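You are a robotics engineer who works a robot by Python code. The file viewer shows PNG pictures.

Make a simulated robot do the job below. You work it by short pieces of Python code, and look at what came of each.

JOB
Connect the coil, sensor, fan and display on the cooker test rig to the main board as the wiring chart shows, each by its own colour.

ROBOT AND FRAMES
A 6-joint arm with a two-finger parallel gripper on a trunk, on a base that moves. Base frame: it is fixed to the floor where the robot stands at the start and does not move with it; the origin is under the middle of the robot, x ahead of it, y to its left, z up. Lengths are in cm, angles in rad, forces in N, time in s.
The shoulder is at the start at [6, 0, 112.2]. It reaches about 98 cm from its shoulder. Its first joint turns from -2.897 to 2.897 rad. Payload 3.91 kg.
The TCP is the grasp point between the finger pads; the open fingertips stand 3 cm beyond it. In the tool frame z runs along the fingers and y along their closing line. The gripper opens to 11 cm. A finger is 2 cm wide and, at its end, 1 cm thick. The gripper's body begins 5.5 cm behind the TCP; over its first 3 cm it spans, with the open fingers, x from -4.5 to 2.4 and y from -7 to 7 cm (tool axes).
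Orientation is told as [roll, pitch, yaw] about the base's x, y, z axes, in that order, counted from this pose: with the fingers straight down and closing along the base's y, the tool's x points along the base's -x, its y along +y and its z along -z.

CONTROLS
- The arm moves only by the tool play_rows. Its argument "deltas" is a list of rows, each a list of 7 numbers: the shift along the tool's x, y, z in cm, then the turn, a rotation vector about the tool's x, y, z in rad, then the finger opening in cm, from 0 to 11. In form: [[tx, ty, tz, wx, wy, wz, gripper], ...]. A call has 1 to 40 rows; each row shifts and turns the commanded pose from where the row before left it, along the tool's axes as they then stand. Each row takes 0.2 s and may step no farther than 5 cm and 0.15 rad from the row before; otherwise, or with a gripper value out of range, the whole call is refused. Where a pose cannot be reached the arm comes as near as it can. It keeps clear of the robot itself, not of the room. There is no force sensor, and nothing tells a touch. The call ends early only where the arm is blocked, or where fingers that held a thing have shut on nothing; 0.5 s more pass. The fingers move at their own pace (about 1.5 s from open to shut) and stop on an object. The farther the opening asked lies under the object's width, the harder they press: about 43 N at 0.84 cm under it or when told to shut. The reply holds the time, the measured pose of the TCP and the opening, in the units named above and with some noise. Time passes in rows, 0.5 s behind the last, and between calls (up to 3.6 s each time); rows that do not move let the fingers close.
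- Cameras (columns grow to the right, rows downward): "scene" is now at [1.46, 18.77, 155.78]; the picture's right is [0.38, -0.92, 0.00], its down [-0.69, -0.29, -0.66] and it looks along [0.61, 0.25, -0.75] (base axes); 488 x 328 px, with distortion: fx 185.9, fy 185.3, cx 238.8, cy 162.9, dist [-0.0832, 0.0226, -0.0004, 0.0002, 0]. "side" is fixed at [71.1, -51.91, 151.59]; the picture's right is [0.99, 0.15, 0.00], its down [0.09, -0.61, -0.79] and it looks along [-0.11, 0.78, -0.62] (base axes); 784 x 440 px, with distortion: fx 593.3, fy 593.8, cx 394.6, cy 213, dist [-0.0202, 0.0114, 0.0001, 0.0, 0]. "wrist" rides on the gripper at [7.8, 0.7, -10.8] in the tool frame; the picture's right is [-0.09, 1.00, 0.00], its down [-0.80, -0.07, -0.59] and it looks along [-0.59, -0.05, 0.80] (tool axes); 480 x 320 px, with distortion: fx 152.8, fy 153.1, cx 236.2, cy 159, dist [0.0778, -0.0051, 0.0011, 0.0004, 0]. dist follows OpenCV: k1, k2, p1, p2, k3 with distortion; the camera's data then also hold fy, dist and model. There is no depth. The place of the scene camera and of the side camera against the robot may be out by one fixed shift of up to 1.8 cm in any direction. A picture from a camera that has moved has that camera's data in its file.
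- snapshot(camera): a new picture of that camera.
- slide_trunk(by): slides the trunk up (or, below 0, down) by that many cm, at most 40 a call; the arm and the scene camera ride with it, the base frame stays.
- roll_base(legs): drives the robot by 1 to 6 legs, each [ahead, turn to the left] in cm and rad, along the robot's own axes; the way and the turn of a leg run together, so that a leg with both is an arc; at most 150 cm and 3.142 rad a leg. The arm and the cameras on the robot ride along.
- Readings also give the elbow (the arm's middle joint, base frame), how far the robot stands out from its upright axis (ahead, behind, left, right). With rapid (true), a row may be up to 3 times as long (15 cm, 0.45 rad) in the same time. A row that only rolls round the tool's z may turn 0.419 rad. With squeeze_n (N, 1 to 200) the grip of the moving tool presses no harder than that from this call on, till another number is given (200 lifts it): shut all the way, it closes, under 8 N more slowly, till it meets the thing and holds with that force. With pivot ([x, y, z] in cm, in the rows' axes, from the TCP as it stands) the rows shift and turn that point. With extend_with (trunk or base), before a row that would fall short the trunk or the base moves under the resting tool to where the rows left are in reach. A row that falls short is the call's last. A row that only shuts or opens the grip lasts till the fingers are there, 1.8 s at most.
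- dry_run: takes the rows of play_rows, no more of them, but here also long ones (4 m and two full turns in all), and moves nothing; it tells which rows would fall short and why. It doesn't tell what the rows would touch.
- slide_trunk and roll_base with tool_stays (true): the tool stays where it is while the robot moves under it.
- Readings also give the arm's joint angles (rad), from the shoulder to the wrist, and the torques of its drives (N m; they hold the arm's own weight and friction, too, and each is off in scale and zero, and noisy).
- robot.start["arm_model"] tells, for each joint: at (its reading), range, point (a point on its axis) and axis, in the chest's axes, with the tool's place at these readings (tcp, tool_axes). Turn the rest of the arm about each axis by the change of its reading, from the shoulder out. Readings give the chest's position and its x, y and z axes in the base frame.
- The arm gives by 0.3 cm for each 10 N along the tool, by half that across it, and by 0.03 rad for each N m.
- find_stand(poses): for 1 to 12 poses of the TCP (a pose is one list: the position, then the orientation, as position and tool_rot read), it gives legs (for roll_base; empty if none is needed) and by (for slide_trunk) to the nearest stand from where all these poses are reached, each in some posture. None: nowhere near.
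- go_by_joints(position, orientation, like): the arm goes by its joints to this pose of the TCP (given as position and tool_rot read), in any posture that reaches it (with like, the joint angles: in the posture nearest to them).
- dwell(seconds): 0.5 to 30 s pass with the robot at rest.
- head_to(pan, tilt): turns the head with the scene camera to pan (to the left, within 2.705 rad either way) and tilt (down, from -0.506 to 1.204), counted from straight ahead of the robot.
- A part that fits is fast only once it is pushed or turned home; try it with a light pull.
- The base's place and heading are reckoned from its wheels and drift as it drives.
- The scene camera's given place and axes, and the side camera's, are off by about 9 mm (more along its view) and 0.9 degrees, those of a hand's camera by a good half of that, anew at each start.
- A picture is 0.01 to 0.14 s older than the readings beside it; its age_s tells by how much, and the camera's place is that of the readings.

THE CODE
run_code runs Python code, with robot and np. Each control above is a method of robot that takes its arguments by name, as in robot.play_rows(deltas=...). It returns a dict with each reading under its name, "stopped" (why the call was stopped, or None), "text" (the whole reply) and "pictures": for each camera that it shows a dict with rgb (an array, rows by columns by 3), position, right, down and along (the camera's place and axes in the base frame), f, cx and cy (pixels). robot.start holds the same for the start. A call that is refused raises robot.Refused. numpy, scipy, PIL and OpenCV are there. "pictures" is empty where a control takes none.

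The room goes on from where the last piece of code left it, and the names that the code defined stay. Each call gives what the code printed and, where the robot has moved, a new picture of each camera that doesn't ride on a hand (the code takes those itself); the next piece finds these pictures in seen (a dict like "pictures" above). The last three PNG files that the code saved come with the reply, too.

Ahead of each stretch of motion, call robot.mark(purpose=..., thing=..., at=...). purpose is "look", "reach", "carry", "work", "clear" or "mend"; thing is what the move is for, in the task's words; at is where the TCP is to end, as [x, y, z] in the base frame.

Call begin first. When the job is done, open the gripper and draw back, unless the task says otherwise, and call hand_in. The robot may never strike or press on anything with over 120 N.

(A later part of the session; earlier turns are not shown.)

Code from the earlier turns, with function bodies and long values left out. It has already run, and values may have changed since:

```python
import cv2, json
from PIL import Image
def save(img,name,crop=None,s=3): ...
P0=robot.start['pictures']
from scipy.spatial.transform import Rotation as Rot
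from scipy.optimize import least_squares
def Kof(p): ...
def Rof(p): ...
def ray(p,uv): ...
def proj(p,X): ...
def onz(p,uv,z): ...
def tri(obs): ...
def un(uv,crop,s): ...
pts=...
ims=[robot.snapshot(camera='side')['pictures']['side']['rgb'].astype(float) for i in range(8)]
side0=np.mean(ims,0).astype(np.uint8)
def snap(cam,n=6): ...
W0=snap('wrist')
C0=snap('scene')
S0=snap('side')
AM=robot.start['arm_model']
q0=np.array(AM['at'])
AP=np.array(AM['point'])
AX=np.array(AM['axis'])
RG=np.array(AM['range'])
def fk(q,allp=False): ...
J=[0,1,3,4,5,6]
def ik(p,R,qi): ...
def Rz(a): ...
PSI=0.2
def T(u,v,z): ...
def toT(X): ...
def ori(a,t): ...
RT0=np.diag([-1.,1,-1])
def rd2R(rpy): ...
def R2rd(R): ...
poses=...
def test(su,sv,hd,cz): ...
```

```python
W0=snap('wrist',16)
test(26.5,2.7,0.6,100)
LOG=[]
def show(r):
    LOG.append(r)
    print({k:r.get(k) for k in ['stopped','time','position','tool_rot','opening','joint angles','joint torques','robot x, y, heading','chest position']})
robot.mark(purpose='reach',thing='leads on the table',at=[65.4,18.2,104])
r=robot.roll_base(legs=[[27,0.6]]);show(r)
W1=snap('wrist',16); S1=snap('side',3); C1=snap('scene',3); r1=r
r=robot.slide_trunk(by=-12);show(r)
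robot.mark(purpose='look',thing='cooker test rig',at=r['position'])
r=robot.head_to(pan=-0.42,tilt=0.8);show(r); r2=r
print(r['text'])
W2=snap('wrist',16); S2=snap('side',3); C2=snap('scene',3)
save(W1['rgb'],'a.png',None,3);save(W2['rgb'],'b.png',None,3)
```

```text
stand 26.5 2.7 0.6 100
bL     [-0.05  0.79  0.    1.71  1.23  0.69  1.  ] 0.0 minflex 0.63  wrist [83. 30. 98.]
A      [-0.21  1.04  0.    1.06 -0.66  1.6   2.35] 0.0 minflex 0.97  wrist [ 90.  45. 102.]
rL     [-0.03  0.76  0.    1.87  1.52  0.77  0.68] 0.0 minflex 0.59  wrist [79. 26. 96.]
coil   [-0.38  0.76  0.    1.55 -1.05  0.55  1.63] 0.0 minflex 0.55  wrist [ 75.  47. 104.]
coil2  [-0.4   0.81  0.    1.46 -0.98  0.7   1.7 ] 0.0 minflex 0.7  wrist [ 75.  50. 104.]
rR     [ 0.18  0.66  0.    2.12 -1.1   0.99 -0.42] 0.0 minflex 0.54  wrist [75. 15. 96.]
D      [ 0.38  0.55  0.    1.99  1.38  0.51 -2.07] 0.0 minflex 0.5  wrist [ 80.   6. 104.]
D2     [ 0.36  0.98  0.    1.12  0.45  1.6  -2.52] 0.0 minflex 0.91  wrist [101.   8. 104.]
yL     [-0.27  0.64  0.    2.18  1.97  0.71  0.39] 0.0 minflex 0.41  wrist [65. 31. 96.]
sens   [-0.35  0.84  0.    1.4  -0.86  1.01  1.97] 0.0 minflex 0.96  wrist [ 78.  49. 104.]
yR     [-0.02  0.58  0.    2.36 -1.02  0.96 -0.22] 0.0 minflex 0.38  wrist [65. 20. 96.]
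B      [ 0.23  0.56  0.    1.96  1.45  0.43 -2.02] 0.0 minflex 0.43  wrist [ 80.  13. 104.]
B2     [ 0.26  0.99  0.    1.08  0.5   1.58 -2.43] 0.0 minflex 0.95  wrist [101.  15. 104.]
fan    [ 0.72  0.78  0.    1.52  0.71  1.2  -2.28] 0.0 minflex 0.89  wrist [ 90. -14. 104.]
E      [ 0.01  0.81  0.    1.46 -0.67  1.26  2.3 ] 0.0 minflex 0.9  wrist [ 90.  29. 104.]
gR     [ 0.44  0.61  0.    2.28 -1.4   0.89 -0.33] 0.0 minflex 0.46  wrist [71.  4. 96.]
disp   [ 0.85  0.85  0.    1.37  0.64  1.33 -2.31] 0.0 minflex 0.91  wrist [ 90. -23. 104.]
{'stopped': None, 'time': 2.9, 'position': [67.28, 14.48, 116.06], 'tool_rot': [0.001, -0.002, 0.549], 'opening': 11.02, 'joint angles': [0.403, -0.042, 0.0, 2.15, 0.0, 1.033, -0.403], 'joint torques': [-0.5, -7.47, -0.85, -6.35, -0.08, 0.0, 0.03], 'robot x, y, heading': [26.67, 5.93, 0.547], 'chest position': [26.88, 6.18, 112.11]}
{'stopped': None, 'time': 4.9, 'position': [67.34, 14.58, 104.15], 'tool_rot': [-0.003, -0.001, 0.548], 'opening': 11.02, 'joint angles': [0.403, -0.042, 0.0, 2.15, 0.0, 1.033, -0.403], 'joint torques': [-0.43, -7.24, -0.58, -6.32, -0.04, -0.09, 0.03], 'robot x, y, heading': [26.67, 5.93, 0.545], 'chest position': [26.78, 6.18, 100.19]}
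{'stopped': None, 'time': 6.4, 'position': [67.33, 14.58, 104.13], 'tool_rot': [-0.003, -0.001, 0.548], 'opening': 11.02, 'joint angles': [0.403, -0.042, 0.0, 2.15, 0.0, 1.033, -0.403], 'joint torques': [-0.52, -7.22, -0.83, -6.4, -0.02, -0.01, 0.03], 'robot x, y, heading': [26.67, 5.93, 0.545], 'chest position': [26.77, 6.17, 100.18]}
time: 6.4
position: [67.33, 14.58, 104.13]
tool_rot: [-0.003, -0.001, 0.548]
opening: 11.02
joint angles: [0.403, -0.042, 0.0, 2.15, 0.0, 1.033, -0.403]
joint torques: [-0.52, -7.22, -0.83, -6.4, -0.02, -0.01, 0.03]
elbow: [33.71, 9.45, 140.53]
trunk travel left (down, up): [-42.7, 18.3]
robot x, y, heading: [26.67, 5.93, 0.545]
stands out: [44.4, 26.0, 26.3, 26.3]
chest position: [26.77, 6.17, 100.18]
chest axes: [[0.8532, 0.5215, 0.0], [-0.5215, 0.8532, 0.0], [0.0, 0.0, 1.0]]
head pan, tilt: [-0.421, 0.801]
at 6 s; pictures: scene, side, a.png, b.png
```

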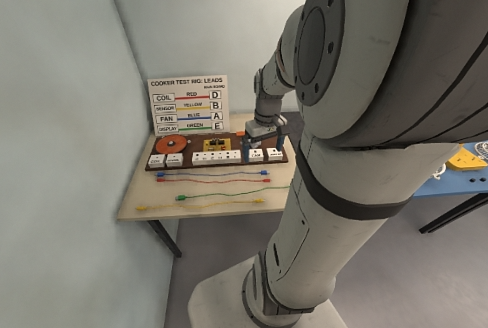

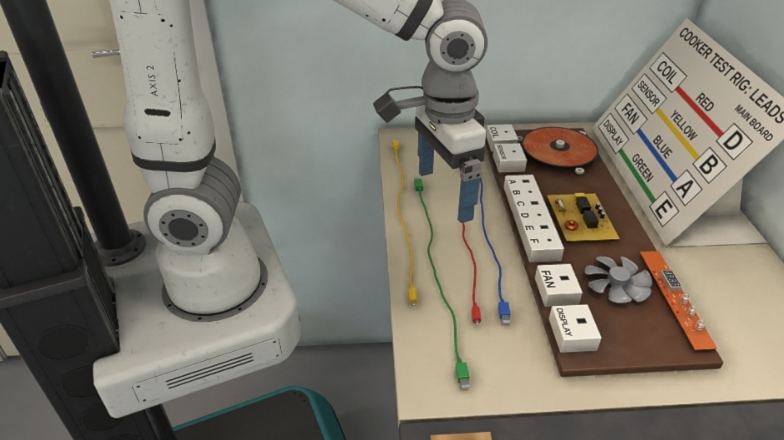

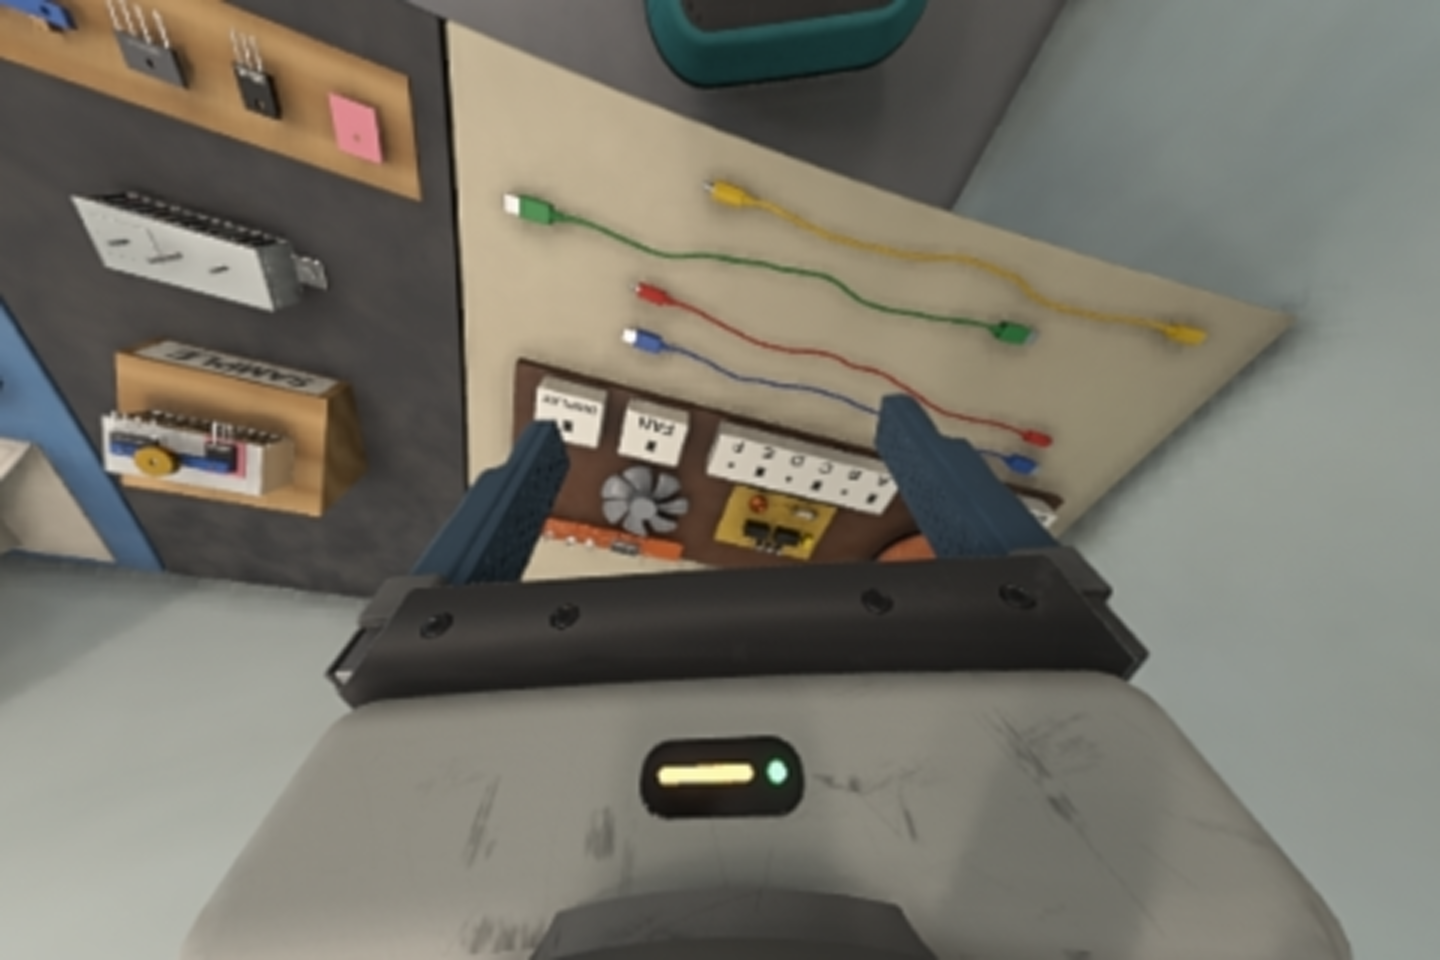

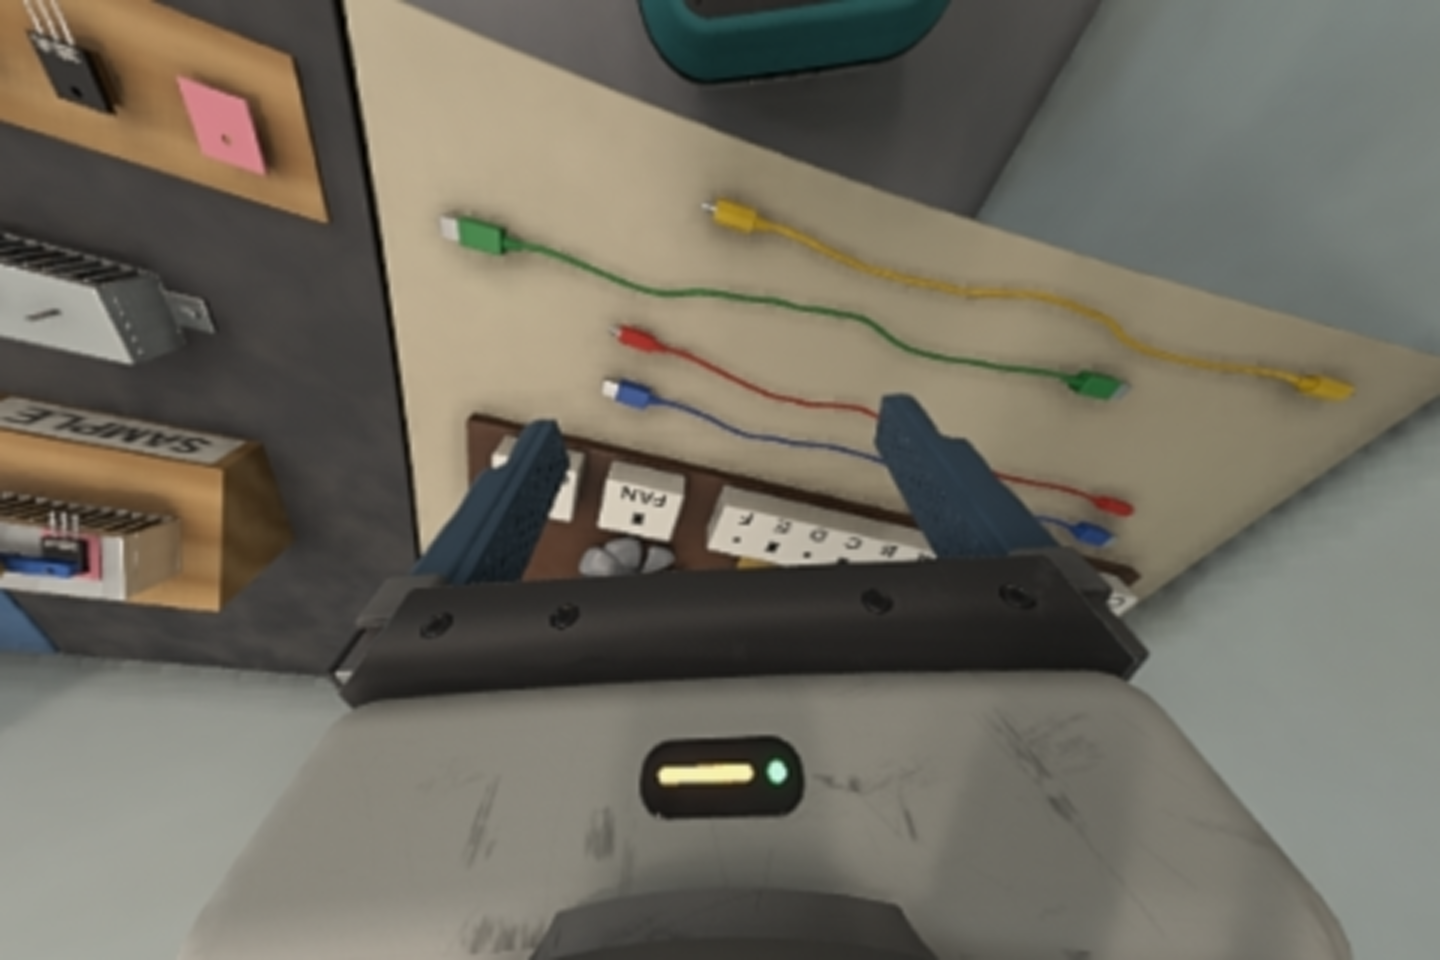

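```python
def tcp_of(r): return np.array(r['position']),rd2R(r['tool_rot'])
for W,r in [(W0,robot.start),(W1,r1),(W2,r2)]:
    p,R=tcp_of(r); print((W['position']-p)@R); print((R.T@Rof(W)).T.round(4).tolist())
    a,b=fk(np.array(r['joint angles'])); CA=np.array(r['chest axes']).T
    print(' fk',CA@a+r['chest position'],p,R2rd(CA@b), (W['position']-(CA@a+r['chest position']))@(CA@b))
for p in (S0,S1,S2,C1,C2): print({a:b for a,b in p.items() if a in('position','right','along')})
def lin(img): return (np.clip(img,0,255)/255.)**2.2
def blob(p,uv,rad=4,it=4):
    g=p['img'].mean(2); u,v=uv
    ru,rv=(rad,rad) if np.isscalar(rad) else rad
    for i in range(it):
        n=int(max(ru,rv))+3; x0=int(round(u))-n;y0=int(round(v))-n
        sub=g[y0:y0+2*n+1,x0:x0+2*n+1]; Y,X=np.mgrid[y0:y0+2*n+1,x0:x0+2*n+1]
        d=np.hypot((X-u)/ru,(Y-v)/rv); bg=np.percentile(sub[(d>0.8)&(d<1.3)],55)
        w=np.clip(bg*0.95-sub,0,None)*np.clip((1.15-d)/.3,0,1)
        u,v=(w*X).sum()/w.sum(),(w*Y).sum()/w.sum()
    return np.array([u,v])
def view(p,name,crop,s,marks=(),lines=()):
    crop=[int(max(0,c)) for c in crop]
    a=cv2.resize(p['rgb'][crop[1]:crop[3],crop[0]:crop[2]],None,fx=s,fy=s,interpolation=cv2.INTER_CUBIC)
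    f=lambda m:(int(round(((m[0]-crop[0]+.5)*s-.5)*8)),int(round(((m[1]-crop[1]+.5)*s-.5)*8)))
    for m in marks: cv2.circle(a,f(m),16,(255,0,255),-1,cv2.LINE_AA,3)
    for L in lines:
        for i in range(len(L)-1): cv2.line(a,f(L[i]),f(L[i+1]),(0,255,255),1,cv2.LINE_AA,3)
    if name: Image.fromarray(a).save(name)
    return a
view(S2,'a.png',(360,0,520,230),6)
view(C2,'b.png',(110,110,310,230),7)
view(W1,'c.png',(160,50,420,190),6)
```

```text
[  7.61    0.741 -10.719]
[[-0.0881, 0.9961, 0.001], [-0.8013, -0.0703, -0.5941], [-0.5918, -0.053, 0.8043]]
 fk [ 38.88  -14.019 116.197] [ 38.76 -14.02 116.13] [-0.    -0.001  0.   ] [  7.723   0.718 -10.659]
[  7.655   0.78  -10.725]
[[-0.0878, 0.9961, 0.0025], [-0.802, -0.0691, -0.5934], [-0.591, -0.0541, 0.8048]]
 fk [ 67.441  14.537 116.052] [ 67.28  14.48 116.06] [-0.    -0.     0.549] [  7.839   0.806 -10.721]
[  7.695   0.606 -10.81 ]
[[-0.0876, 0.9961, -0.0026], [-0.8013, -0.0721, -0.5939], [-0.5916, -0.05, 0.8045]]
 fk [ 67.333  14.499 104.135] [ 67.33  14.58 104.13] [-0.    -0.001  0.549] [  7.658   0.712 -10.8  ]
{'position': array([ 71.1 , -51.91, 151.59]), 'right': array([0.989, 0.145, 0.   ]), 'along': array([-0.114,  0.778, -0.618])}
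{'position': array([ 71.11, -51.93, 151.59]), 'right': array([0.989, 0.145, 0.   ]), 'along': array([-0.114,  0.778, -0.618])}
{'position': array([ 71.11, -51.93, 151.59]), 'right': array([0.989, 0.145, 0.   ]), 'along': array([-0.114,  0.778, -0.618])}
{'position': array([ 18.21,  23.  , 155.78]), 'right': array([ 0.809, -0.588, -0.   ]), 'along': array([ 0.388,  0.535, -0.751])}
{'position': array([ 22.51,  16.33, 144.3 ]), 'right': array([ 0.127, -0.992,  0.   ]), 'along': array([ 0.691,  0.089, -0.718])}
at 6 s; pictures: a.png, b.png, c.png
```

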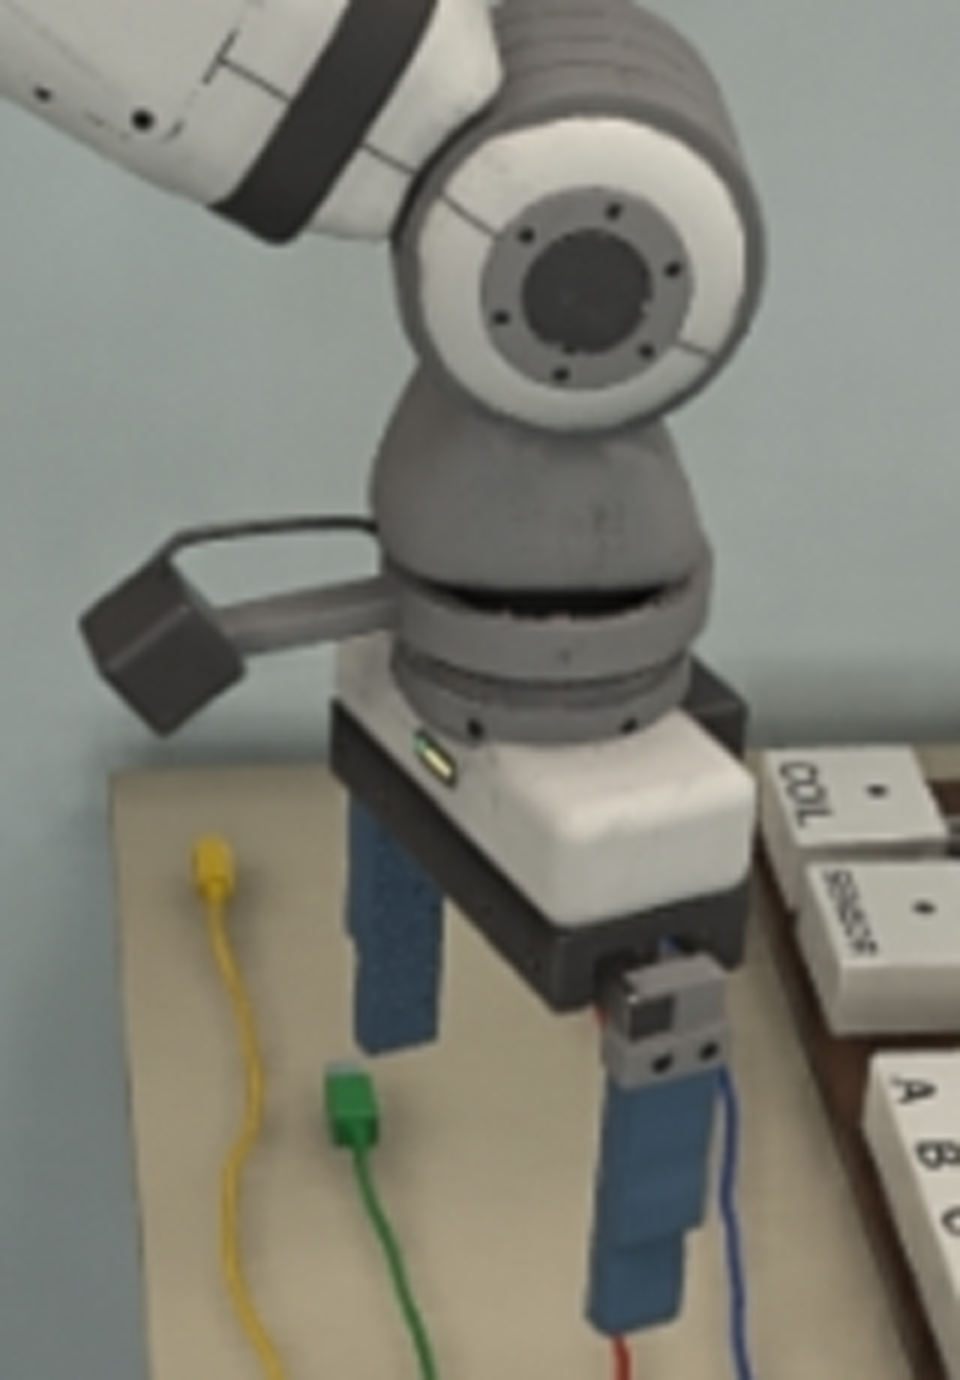

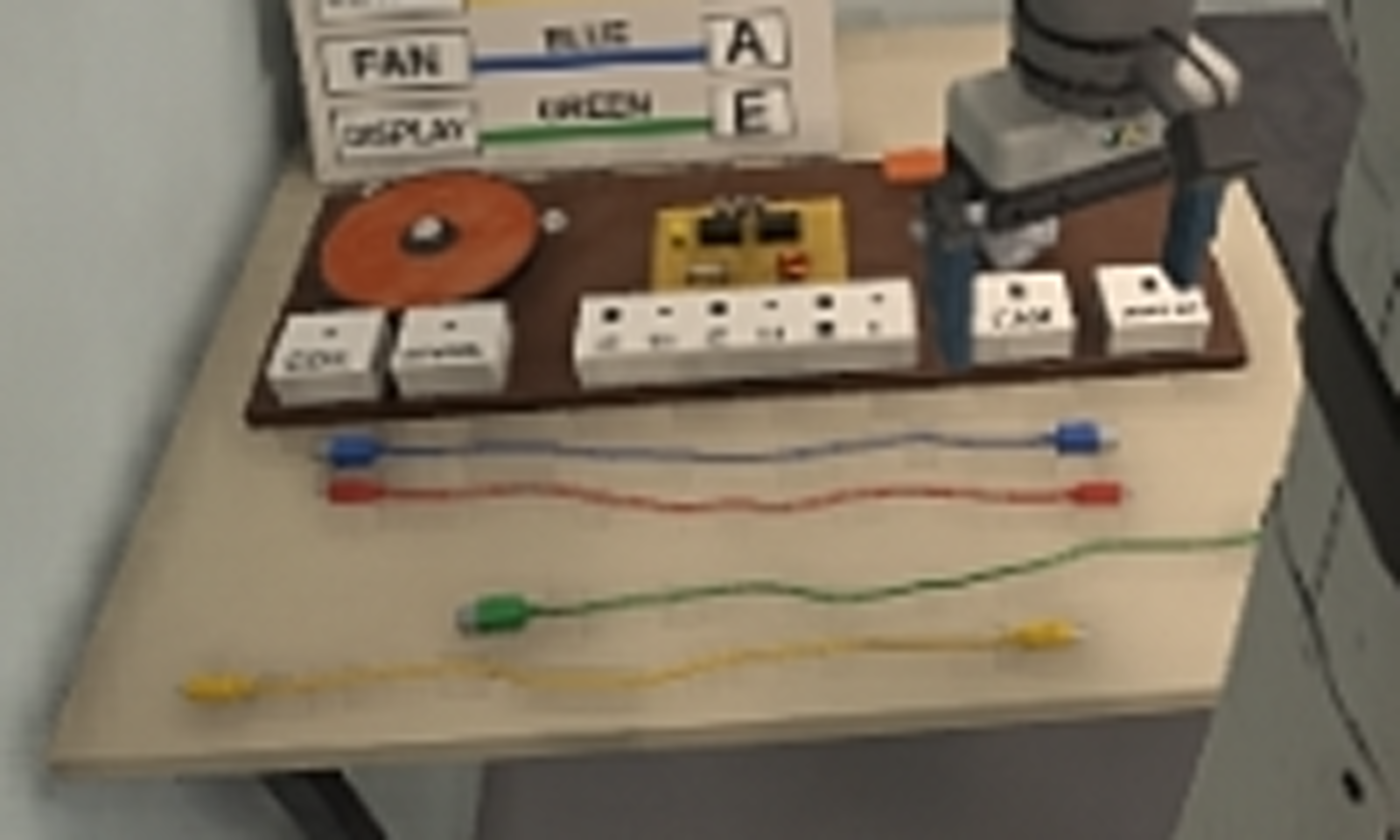

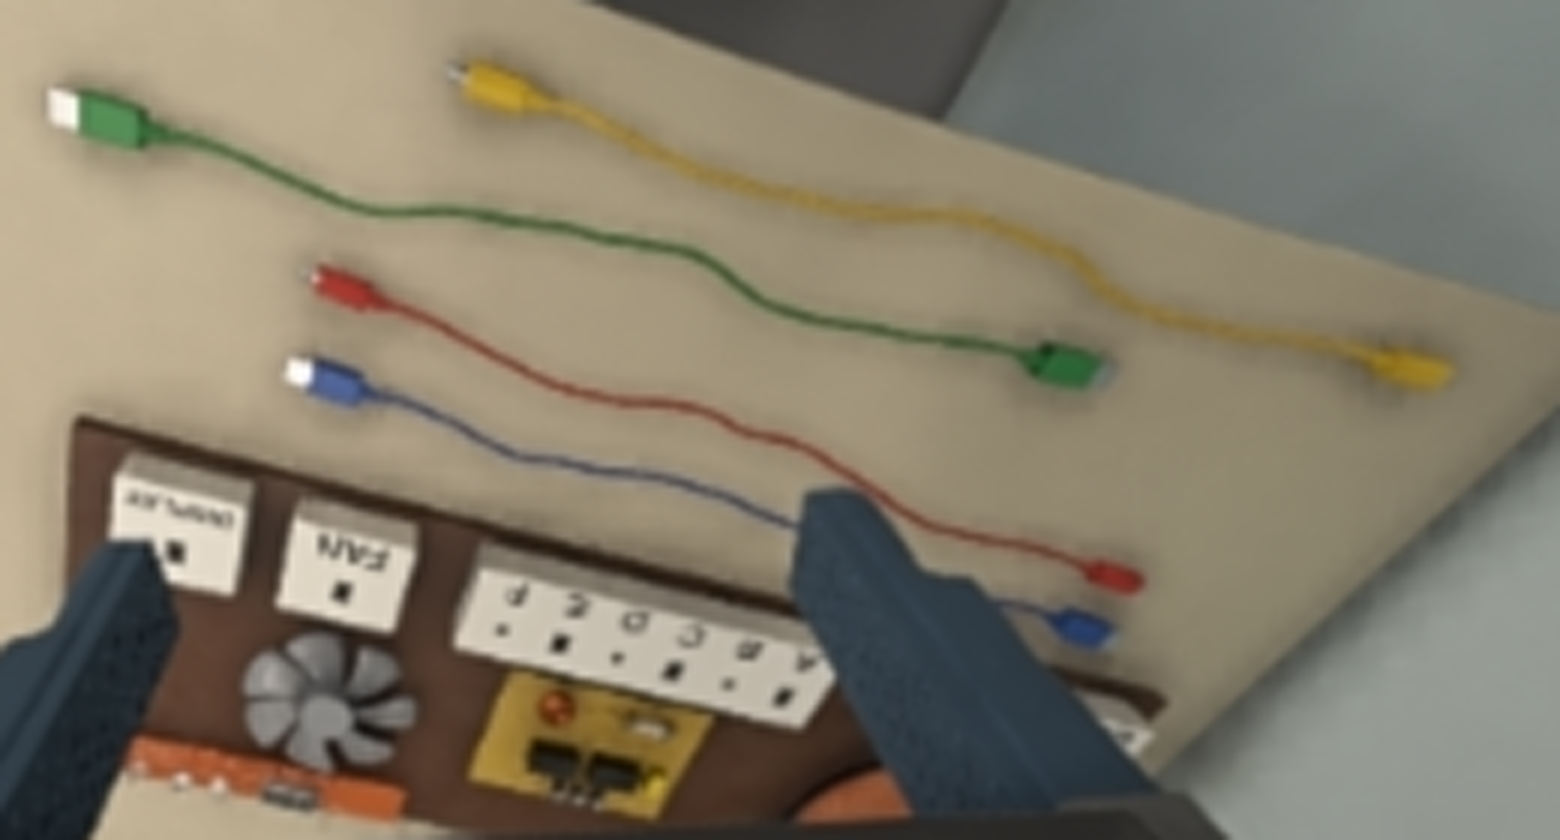

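```python
MR=np.array(AM['tool_axes'])@Rof(W0); MR=Rot.from_matrix(MR).as_matrix(); MT=np.array([7.77,.75,-10.75])
def tool_of(W):
    R=Rot.from_matrix(Rof(W)).as_matrix()@MR.T; return np.array(W['position'])-R@MT,R
def colmask(img,c):
    r,g,b=[img[...,i].astype(float)+4 for i in range(3)]; s=r+g+b
    if c=='r': return np.clip((r/s-.42)/.14,0,1)*np.clip((.33-g/s)/.05,0,1)
    if c=='g': return np.clip((g/s-.38)/.12,0,1)*(r<g*.95)
    if c=='b': return np.clip((b/s-.33)/.17,0,1)
    if c=='y': return np.clip((.25-b/s)/.13,0,1)*(g>.6*r)*(g<r)
def cblob(p,uv,c,rad):
    m=colmask(p['img'],c);Y,X=np.mgrid[:m.shape[0],:m.shape[1]];u,v=uv
    for i in range(3):
        w=m*(np.hypot(X-u,Y-v)<rad);u,v=(w*X).sum()/w.sum(),(w*Y).sum()/w.sum()
    return np.array([u,v])
PICS={'S0':(S0,'side'),'C0':(C0,'scene'),'C2':(C2,'scene'),'W1':(W1,'wrist'),'W2':(W2,'wrist'),'W0':(W0,'wrist')}
SOCK=['coil','sensor','A','B','C','D','E','F','fan','disp']; PL=['yL','yR','gL','gR','rL','rR','bL','bR']
OBS=[]
X0={}
for k,(a,b) in pts.items():
    a=un(a,(370,100),4);b=un(b,(180,60),8);X0[k]=tri([(S0,a),(C0,b)])[0]
    if k in SOCK: OBS+=[('S0',k,blob(S0,a,(6.5,4.5)),.15),('C0',k,blob(C0,b,1.7),.4)]
    else: OBS+=[('S0',k,np.array(a),.7),('C0',k,np.array(b),.6)]
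def addobs(pn,d,crop,s,rad,sig=.25):
    for k,a in d.items():
        a=np.array(un(a,crop,s))
        if k in SOCK: OBS.append((pn,k,blob(PICS[pn][0],a,rad),sig))
        else: OBS.append((pn,k,a,.6))
addobs('C2',{'coil':(330,332),'sensor':(450,325),'A':(611,314),'B':(665,311),'C':(718,308),'D':(771,305),'E':(824,301),'F':(877,298),'fan':(1017,290),'disp':(1149,283),'bL':(351,451),'rL':(350,491),'bR':(1079,437),'rR':(1099,494),'gL':(500,613),'yL':(213,688),'yR':(1046,635),'tabL':(45,765)},(110,110),7,1.8,.35)
addobs('W1',{'fan':(342,592),'A':(784,696),'B':(729,684),'C':(673,671),'D':(617,658),'E':(560,643),'F':(502,630),'gR':(110,118),'yR':(498,86),'rR':(342,286),'bR':(335,381),'gL':(1066,366),'yL':(1415,369),'rL':(1117,576),'bL':(1084,629)},(160,50),6,3)
addobs('W2',{'fan':(638,518),'F':(737,539),'E':(772,547),'gR':(481,235),'yR':(735,215),'rR':(637,338),'bR':(632,394),'gL':(1099,386),'yL':(1331,388),'rL':(1115,506),'bL':(1093,533)},(0,0),3,3.5)
addobs('W1',{'tabR':(447,21),'tabL':(1296,318)},(0,0),3,3)
addobs('W0',{'gL':(872,265),'rL':(932,299),'bL':(928,315),'gR':(562,339)},(0,0),2,3)
CAL={c:np.zeros(6) for c in ('side','scene','wrist')}
def cor(p,c,cal=None):
    x=(cal or CAL)[c];R=Rof(p);q=dict(p);q['position']=p['position']+R@x[:3]
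    R2=R@Rot.from_rotvec(x[3:]).as_matrix();q['right'],q['down'],q['along']=R2.T;q['raw']=p;return q
EXTRA=[]
def BA(verbose=True):
    global X0
    names=list(X0)
    def unp(x): return {c:x[6*i:6*i+6] for i,c in enumerate(CAL)},{k:x[18+3*i:21+3*i] for i,k in enumerate(names)}
    def f(x):
        cal,X=unp(x);cp={n:cor(p,c,cal) for n,(p,c) in PICS.items()}
        res=[(proj(cp[n],X[k])-uv)/s for n,k,uv,s in OBS]
        for c,(a,b) in {'side':(1.2,.012),'scene':(1.2,.012),'wrist':(.35,.007)}.items(): res+=[cal[c][:3]/a,cal[c][3:]/b]
        z=np.array([X[k][2] for k in SOCK]);res.append((z-z.mean())/.005)
        z=np.array([X[k][2] for k in PL]);res.append((z-z.mean())/.08)
        for e in EXTRA: res.append(e(cal,X))
        return np.concatenate(res)
    s=least_squares(f,np.r_[np.concatenate(list(CAL.values())),np.concatenate([X0[k] for k in names])],loss='soft_l1',f_scale=2,x_scale='jac')
    cal,X0=unp(s.x);CAL.update(cal);sd=np.sqrt(np.diag(np.linalg.pinv(s.jac.T@s.jac)));cs,Xs=unp(sd)
    if verbose:
        for c in CAL: print(c,CAL[c],cs[c])
        for k in names: print(k,X0[k],toT(X0[k]),Xs[k])
        for n in PICS:
            e=[(k,s.fun[2*i:2*i+2]*sg) for i,(m,k,uv,sg) in enumerate(OBS) if m==n]
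            if e: print(n,'rms',np.sqrt(np.mean([a**2 for k,a in e])).round(2),[(k,a.round(1).tolist()) for k,a in e if np.abs(a).max()>.7])
BA()
```

```text
side [-3.401  0.923 -2.183 -0.004  0.038  0.014] [0.711 0.501 0.592 0.003 0.006 0.006]
scene [-3.486  2.526  0.727  0.032  0.038  0.04 ] [0.522 0.553 0.388 0.005 0.004 0.004]
wrist [-0.165  0.127 -0.237 -0.018 -0.01   0.012] [0.302 0.302 0.338 0.004 0.003 0.004]
coil [81.261 62.947 84.25 ] [92.147 45.548 84.25 ] [0.349 0.447 0.416]
sensor [82.622 54.952 84.25 ] [91.892 37.443 84.25 ] [0.346 0.422 0.416]
A [84.434 44.088 84.25 ] [91.51  26.435 84.25 ] [0.35  0.395 0.416]
B [85.033 40.581 84.25 ] [91.4   22.879 84.25 ] [0.353 0.389 0.416]
C [85.622 37.05  84.25 ] [91.276 19.3   84.25 ] [0.357 0.383 0.416]
D [86.209 33.513 84.25 ] [91.149 15.718 84.25 ] [0.362 0.378 0.416]
E [86.808 30.021 84.25 ] [91.041 12.176 84.25 ] [0.369 0.375 0.416]
F [87.398 26.488 84.25 ] [90.918  8.597 84.25 ] [0.376 0.372 0.416]
fan [88.951 17.175 84.25 ] [90.59 -0.84 84.25] [0.397 0.367 0.416]
disp [90.477  8.11  84.25 ] [ 90.285 -10.026  84.25 ] [0.422 0.369 0.416]
yL [56.499 61.345 80.063] [67.56  48.897 80.063] [0.295 0.386 0.422]
yR [64.398 14.609 80.005] [66.017  1.524 80.005] [0.322 0.294 0.424]
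gL [62.999 46.385 80.038] [70.958 32.944 80.038] [0.298 0.348 0.421]
gR [72.987 -0.06  80.12 ] [ 71.52  -14.559  80.12 ] [0.381 0.325 0.42 ]
rL [71.016 58.861 80.059] [81.294 43.579 80.059] [0.327 0.42  0.422]
rR [74.95  11.495 80.051] [75.739 -3.624 80.051] [0.362 0.326 0.422]
bL [74.423 60.304 80.068] [84.92  44.316 80.068] [0.339 0.443 0.422]
bR [79.573 12.777 80.079] [80.526 -3.286 80.079] [0.377 0.342 0.422]
tabL [51.648 69.878 78.506] [64.501 58.224 78.506] [0.308 0.506 0.515]
tabR [64.504 -8.088 78.68 ] [ 61.611 -20.742  78.68 ] [0.39  0.317 0.454]
rigFR [87.363  0.989 81.272] [ 85.818 -16.387  81.272] [0.446 0.419 0.542]
S0 rms 0.3 [('tabL', [0.4, 0.9]), ('tabR', [0.7, 0.1])]
C0 rms 0.63 [('coil', [1.1, -0.6]), ('sensor', [0.8, -0.2]), ('A', [0.7, -0.2]), ('yL', [0.4, -1.5]), ('yR', [-0.6, -0.9]), ('gL', [0.6, -1.3]), ('gR', [-1.2, -0.6]), ('rL', [0.4, -0.8]), ('tabL', [0.7, -0.8]), ('tabR', [-1.4, -0.7])]
C2 rms 0.39 [('bL', [-0.9, 0.4]), ('yR', [0.4, -1.1])]
W1 rms 0.48 [('gL', [1.2, -0.0]), ('yL', [1.6, -0.2]), ('rL', [0.8, 0.3]), ('bL', [1.2, 0.0]), ('tabR', [0.1, -0.9])]
W2 rms 0.48 [('gL', [-0.9, -0.6]), ('yL', [-1.5, -0.5])]
W0 rms 0.9 [('bL', [-1.3, 0.4]), ('gR', [-0.6, -1.9])]
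at 6 s; pictures: none, as the robot has not moved
```

```python
import inspect
OBS=[o for o in OBS if o[0] not in('C0','W0')]
for k in ('rigFR',): X0.pop(k)
OBS=[o for o in OBS if o[1] in X0]
PRI={'side':(4,.04),'scene':(1.2,.012),'wrist':(.35,.007)}
def BA(verbose=True,showp=True):
    global X0
    names=list(X0)
    def unp(x): return {c:x[6*i:6*i+6] for i,c in enumerate(CAL)},{k:x[18+3*i:21+3*i] for i,k in enumerate(names)}
    grp={}
    for o in OBS: grp.setdefault(o[0],[]).append(o)
    def f(x):
        cal,X=unp(x);res=[]
        for n,L in grp.items():
            cp=cor(*PICS[n],cal); res.append(((proj(cp,[X[o[1]] for o in L])-np.array([o[2] for o in L]))/np.array([o[3] for o in L])[:,None]).ravel())
        for c,(a,b) in PRI.items(): res+=[cal[c][:3]/a,cal[c][3:]/b]
        z=np.array([X[k][2] for k in names if k in SOCK or k.startswith('top')]);res.append((z-z.mean())/.005)
        z=np.array([X[k][2] for k in PL]);res.append((z-z.mean())/.08)
        for e in EXTRA: res.append(e(cal,X))
        return np.concatenate(res)
    s=least_squares(f,np.r_[np.concatenate(list(CAL.values())),np.concatenate([X0[k] for k in names])],loss='soft_l1',f_scale=2,x_scale='jac')
    cal,X0=unp(s.x);CAL.update(cal);sd=np.sqrt(np.diag(np.linalg.pinv(s.jac.T@s.jac)));cs,Xs=unp(sd)
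    if verbose:
        for c in CAL: print(c,CAL[c],cs[c])
        if showp:
            for k in names: print(k,X0[k],toT(X0[k]),Xs[k])
        for n,L in grp.items():
            cp=cor(*PICS[n]);e=[(o[1],proj(cp,X0[o[1]])-o[2]) for o in L]
            print(n,'rms',np.sqrt(np.mean([a**2 for k,a in e])).round(2),[(k,a.round(1).tolist()) for k,a in e if np.abs(a).max()>.6])
BA()
print(tool_of(W1),tool_of(W2))
```

```text
side [-1.719  0.287  0.823 -0.006  0.012  0.013] [0.728 0.54  0.652 0.004 0.007 0.007]
scene [-0.586 -0.174  2.461 -0.008  0.003  0.019] [0.664 0.679 0.558 0.008 0.008 0.006]
wrist [-0.017 -0.026 -0.15  -0.003  0.006 -0.004] [0.339 0.339 0.355 0.004 0.005 0.006]
coil [78.698 61.287 85.033] [89.305 44.431 85.033] [0.543 0.584 0.411]
sensor [80.163 53.638 85.033] [89.222 36.643 85.033] [0.514 0.537 0.411]
A [82.123 43.274 85.033] [89.083 26.096 85.033] [0.482 0.483 0.411]
B [82.769 39.916 85.033] [89.049 22.677 85.033] [0.474 0.469 0.411]
C [83.407 36.537 85.033] [89.003 19.239 85.033] [0.467 0.456 0.411]
D [84.04  33.153 85.033] [88.952 15.796 85.033] [0.461 0.445 0.411]
E [84.682 29.788 85.033] [88.912 12.371 85.033] [0.456 0.435 0.411]
F [85.322 26.413 85.033] [88.869  8.936 85.033] [0.453 0.426 0.411]
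fan [87.002 17.51  85.033] [88.747 -0.124 85.033] [0.449 0.41  0.411]
disp [88.65   8.852 85.033] [88.642 -8.937 85.033] [0.456 0.407 0.411]
yL [54.901 59.177 81.362] [65.563 47.091 81.362] [0.499 0.594 0.431]
yR [63.461 14.479 81.342] [65.072  1.583 81.342] [0.385 0.373 0.433]
gL [61.462 44.878 81.366] [69.153 31.773 81.366] [0.447 0.494 0.432]
gR [71.962  0.605 81.387] [ 70.648 -13.704  81.387] [0.409 0.38  0.431]
rL [68.889 56.84  81.35 ] [78.808 42.021 81.35 ] [0.508 0.59  0.431]
rR [73.618 11.699 81.345] [74.475 -3.16  81.345] [0.41  0.384 0.431]
bL [72.106 58.137 81.344] [82.218 42.653 81.344] [0.522 0.605 0.431]
bR [78.    13.019 81.35 ] [79.031 -2.737 81.35 ] [0.426 0.394 0.43 ]
tabL [49.935 67.235 80.148] [62.297 55.974 80.148] [0.545 0.761 0.555]
tabR [63.95  -7.375 80.326] [ 61.21  -19.933  80.326] [0.416 0.39  0.487]
S0 rms 0.2 [('tabR', [0.7, -0.0])]
C2 rms 0.13 []
W1 rms 0.2 []
W2 rms 0.19 []
(array([ 67.372,  14.529, 116.03 ]), array([[-0.853, -0.522,  0.002],
       [-0.522,  0.853, -0.002],
       [-0.001, -0.003, -1.   ]])) (array([ 67.46 ,  14.512, 104.189]), array([[-0.853, -0.521,  0.002],
       [-0.521,  0.853, -0.001],
       [-0.001, -0.002, -1.   ]]))
at 6 s; pictures: none, as the robot has not moved
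```

```python
from scipy.interpolate import PchipInterpolator
CH=[r1,r2]
def chest():
    xy=np.mean([r['chest position'][:2] for r in CH],0);hd=np.mean([np.arctan2(r['chest axes'][0][1],r['chest axes'][0][0]) for r in CH])
    z=[r['chest position'][2] for r in CH];z=np.mean([a for a in z if abs(a-z[-1])<.3])
    return np.r_[xy,z],hd
def meas(r,W=None,verbose=False):
    c,hd=chest();a,b=fk(np.array(r['joint angles']));L=[tcp_of(r),(Rz(hd)@a+c,Rz(hd)@b)]
    if W is not None: L.append(tool_of(W))
    if verbose:
        for n,(p,R) in zip(('read','fk','cam'),L): print('  ',n,'-cmd',toT(p-CMD[0]),toT(Rot.from_matrix(R@CMD[1].T).as_rotvec()))
    return np.mean([l[0] for l in L],0),Rot.from_matrix([l[1] for l in L]).mean().as_matrix()
def setpose(W,p,R):
    W=dict(W);W['tool']=(p,R);W['position']=p+R@MT;W['right'],W['down'],W['along']=(R@MR).T;return W
def wsnap(r,n=16):
    W=snap('wrist',n);return setpose(W,*meas(r,W,True))
CMD=[np.array([67.37,14.53,104.13]),rd2R([0,0,.5485])];GR=[11.]
def plan(wps,speed=3.,wspeed=.12,minrows=2):
    # wps: (fingertip-centre position, R, opening); smooth path through them, eased at both ends
    P=[CMD[0]+3*CMD[1][:,2]]+[np.array(w[0],float) for w in wps];Rs=[CMD[1]]+[w[1] for w in wps];G=[GR[0]]+[w[2] for w in wps]
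    Q=[Rot.from_matrix(R).as_quat() for R in Rs]
    for i in range(1,len(Q)):
        if Q[i]@Q[i-1]<0:Q[i]=-Q[i]
    d=[max(np.linalg.norm(P[i+1]-P[i])/speed,Rot.from_matrix(Rs[i].T@Rs[i+1]).magnitude()/wspeed,1e-3) for i in range(len(wps))]
    s=np.r_[0,np.cumsum(d)];fp=PchipInterpolator(s,toT(np.array(P)));fq=PchipInterpolator(s,Q)
    n=max(minrows,int(np.ceil(s[-1]*1.2)))
    while True:
        w=np.minimum(1,np.minimum(np.arange(n)+.7,n-np.arange(n)-.3)/max(1,min(3,n/3)));ss=np.cumsum(w)/w.sum()*s[-1]
        p,R=CMD;rows=[];ps=[]
        for x in ss:
            R2=Rot.from_quat(fq(x)).as_matrix();p2=Rz(PSI)@fp(x)-3*R2[:,2]
            rows.append([*map(float,R.T@(p2-p)),*map(float,Rot.from_matrix(R.T@R2).as_rotvec()),float(np.interp(x,s,G))]);p,R=p2,R2;ps.append((p,R))
        A=np.array(rows)
        if np.linalg.norm(A[:,:3],axis=1).max()<4.8 and np.linalg.norm(A[:,3:6],axis=1).max()<.145: break
        n+=1
    return rows,ps
def check(rows,ps):
    c,hd=chest();q=np.array(LOG[-1]['joint angles']);Q=[q]
    for p,R in ps: q,e=ik(Rz(hd).T@(p-c),Rz(hd).T@R,q);Q.append(q)
    Q=np.array(Q);print('rows',len(rows),'max dq',np.abs(np.diff(Q,axis=0)).max(0).round(2),'min',Q.min(0).round(2),'max',Q.max(0).round(2))
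    print(robot.dry_run(deltas=rows)['text'])
def run(rows,ps,**kw):
    r=robot.play_rows(deltas=rows,**kw);show(r);CH.append(r)
    if r['stopped']: print(r['text'])
    else: CMD[:]=ps[-1]
    GR[0]=rows[-1][6];return r
rows,ps=plan([(T(79,27,94),ori(100,35),5.)]);check(rows,ps)
robot.mark(purpose='reach',thing='blue lead, left plug',at=[72.5,57,83.5])
r3=run(rows,ps);print(r3['text'],r3['pictures'].keys())
W3=wsnap(r3);S3=snap('side',3);C3=snap('scene',3)
view(W3,'a.png',(0,0,480,220),3,marks=proj(cor(W3,'wrist'),[X0[k] for k in X0 if k not in('tabR',)]))
```

```text
rows 19 max dq [0.03 0.04 0.   0.03 0.06 0.03 0.11] min [ 0.13 -0.04  0.    1.9   0.    0.96 -0.4 ] max [0.4  0.41 0.   2.15 0.77 1.14 1.12]
every row is in reach
{'stopped': None, 'time': 10.6, 'position': [72.62, 40.63, 96.3], 'tool_rot': [-0.002, 0.611, -1.199], 'opening': 5.01, 'joint angles': [0.126, 0.412, 0.0, 1.899, 0.775, 0.962, 1.122], 'joint torques': [-0.79, -15.99, -0.42, -5.91, 0.43, 0.29, 0.02], 'robot x, y, heading': [26.67, 5.93, 0.545], 'chest position': [26.8, 6.18, 100.18]}
time: 10.6
position: [72.62, 40.63, 96.3]
tool_rot: [-0.002, 0.611, -1.199]
opening: 5.01
joint angles: [0.126, 0.412, 0.0, 1.899, 0.775, 0.962, 1.122]
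joint torques: [-0.79, -15.99, -0.42, -5.91, 0.43, 0.29, 0.02]
elbow: [49.78, 17.45, 135.45]
joints allow a turn about the tool's z of: [1.745, -4.014]
trunk travel left (down, up): [-42.7, 18.3]
robot x, y, heading: [26.67, 5.93, 0.545]
stands out: [62.4, 26.0, 26.3, 26.3]
chest position: [26.8, 6.18, 100.18]
chest axes: [[0.8532, 0.5216, -0.0003], [-0.5216, 0.8532, 0.0001], [0.0003, 0.0001, 1.0]]
head pan, tilt: [-0.421, 0.801] dict_keys([])
   read -cmd [-0.054  0.087 -0.157] [-0.     0.002 -0.002]
   fk -cmd [-0.092 -0.018 -0.055] [ 0.001  0.003 -0.002]
   cam -cmd [-0.115  0.074 -0.059] [0.002 0.003 0.001]
at 11 s; pictures: scene, side, a.png
```

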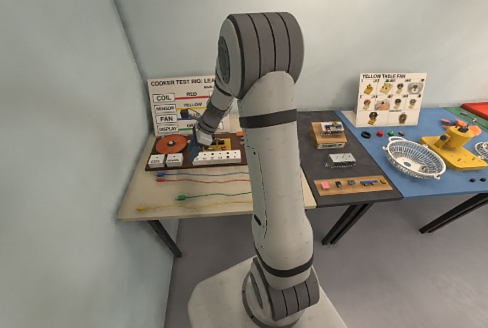

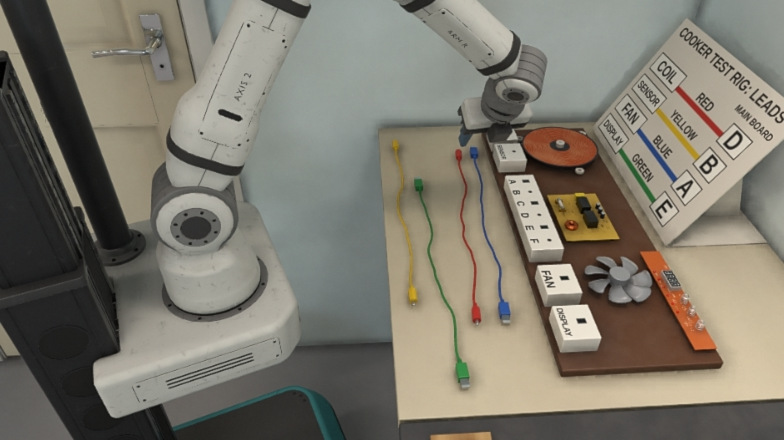

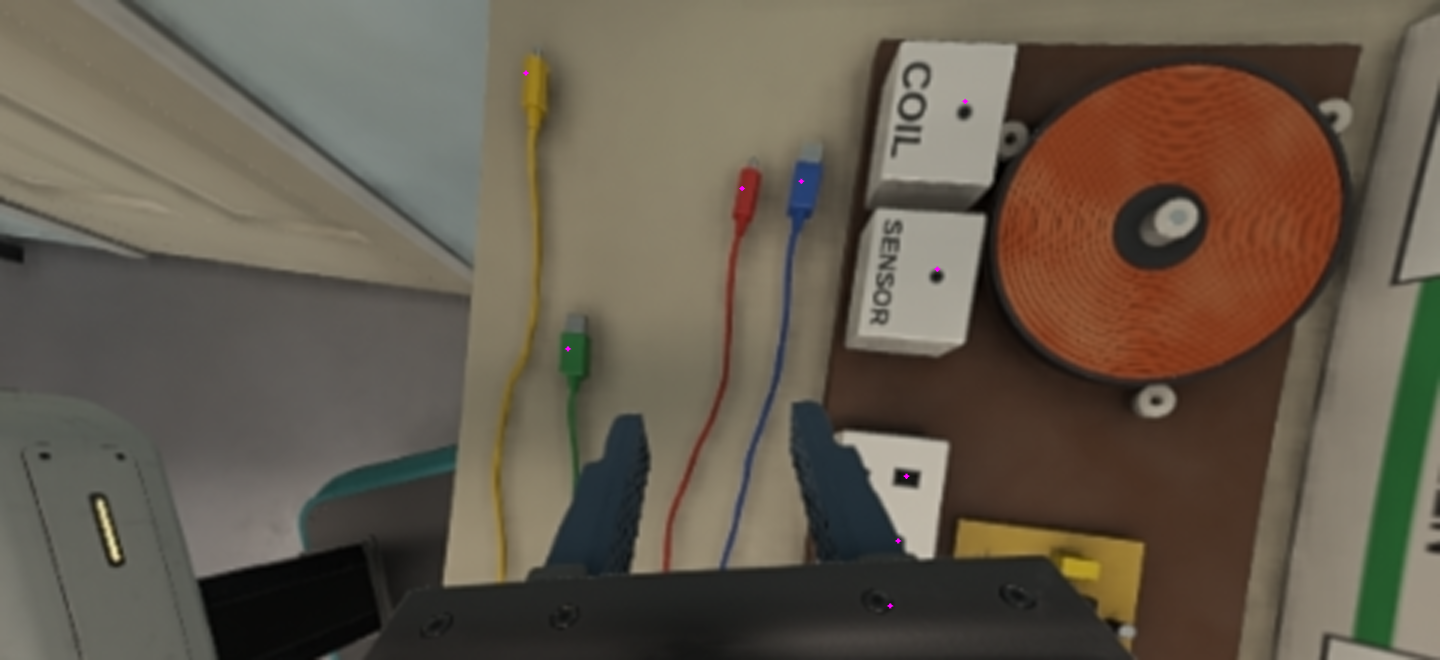

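```python
Rst=rd2R([0,0,.5485])
PICS['W1']=(setpose(W1,np.array([67.37,14.53,116.08]),Rst),'wrist');PICS['W2']=(setpose(W2,np.array([67.37,14.53,104.12]),Rst),'wrist');PICS['W3']=(W3,'wrist')
addobs('W3',{'coil':(964,112),'sensor':(936,276),'A':(906,478)},(0,0),3,6.5,.15)
addobs('W3',{'yL':(535,85),'gL':(574,355),'rL':(747,194),'bL':(805,187)},(0,0),3,6.5,.15)
BA()
view(W3,'a.png',(230,5,350,125),10)
view(W3,'b.png',(170,95,330,205),9)
view(W2,'c.png',(135,50,275,150),10)
```

```text
side [-2.317  0.846 -0.401 -0.006  0.014  0.017] [0.561 0.457 0.521 0.003 0.005 0.006]
scene [-0.551  0.209  1.698 -0.011  0.004  0.022] [0.627 0.659 0.474 0.008 0.007 0.005]
wrist [-0.082 -0.324 -0.221  0.     0.002 -0.002] [0.187 0.217 0.337 0.003 0.003 0.005]
coil [78.864 61.883 84.136] [89.586 44.982 84.136] [0.159 0.284 0.385]
sensor [80.309 54.052 84.136] [89.447 37.019 84.136] [0.126 0.24  0.385]
A [82.259 43.529 84.136] [89.268 26.319 84.136] [0.09  0.185 0.385]
B [82.91  40.09  84.136] [89.222 22.819 84.136] [0.083 0.182 0.385]
C [83.544 36.649 84.136] [89.16  19.32  84.136] [0.08  0.172 0.385]
D [84.174 33.201 84.136] [89.092 15.817 84.136] [0.081 0.163 0.385]
E [84.813 29.783 84.136] [89.04  12.339 84.136] [0.087 0.156 0.385]
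F [85.45  26.344 84.136] [88.981  8.843 84.136] [0.097 0.152 0.385]
fan [87.122 17.273 84.136] [88.817 -0.38  84.136] [0.133 0.148 0.385]
disp [88.76   8.452 84.136] [88.67  -9.351 84.136] [0.178 0.162 0.385]
yL [54.622 59.812 80.429] [65.416 47.768 80.429] [0.199 0.302 0.401]
yR [63.133 14.292 80.408] [64.714  1.465 80.408] [0.146 0.182 0.405]
gL [61.238 45.181 80.451] [68.993 32.114 80.451] [0.136 0.227 0.401]
gR [71.735  0.108 80.458] [ 70.326 -14.146  80.458] [0.21  0.178 0.406]
rL [68.881 57.483 80.397] [78.928 42.653 80.397] [0.16  0.271 0.402]
rR [73.47  11.411 80.409] [74.272 -3.413 80.409] [0.164 0.167 0.404]
bL [72.163 58.782 80.392] [82.402 43.274 80.392] [0.16  0.277 0.403]
bR [77.933 12.735 80.413] [78.91  -3.002 80.413] [0.166 0.165 0.404]
tabL [49.607 68.112 79.173] [62.15  56.899 79.173] [0.254 0.54  0.53 ]
tabR [63.533 -7.978 79.412] [ 60.681 -20.441  79.412] [0.255 0.213 0.469]
S0 rms 0.2 [('gR', [-0.5, 0.6])]
C2 rms 0.12 []
W1 rms 0.21 []
W2 rms 0.34 [('gL', [-0.8, -0.4]), ('yL', [-1.1, -0.2])]
W3 rms 0.22 []
at 11 s; pictures: a.png, b.png, c.png
```

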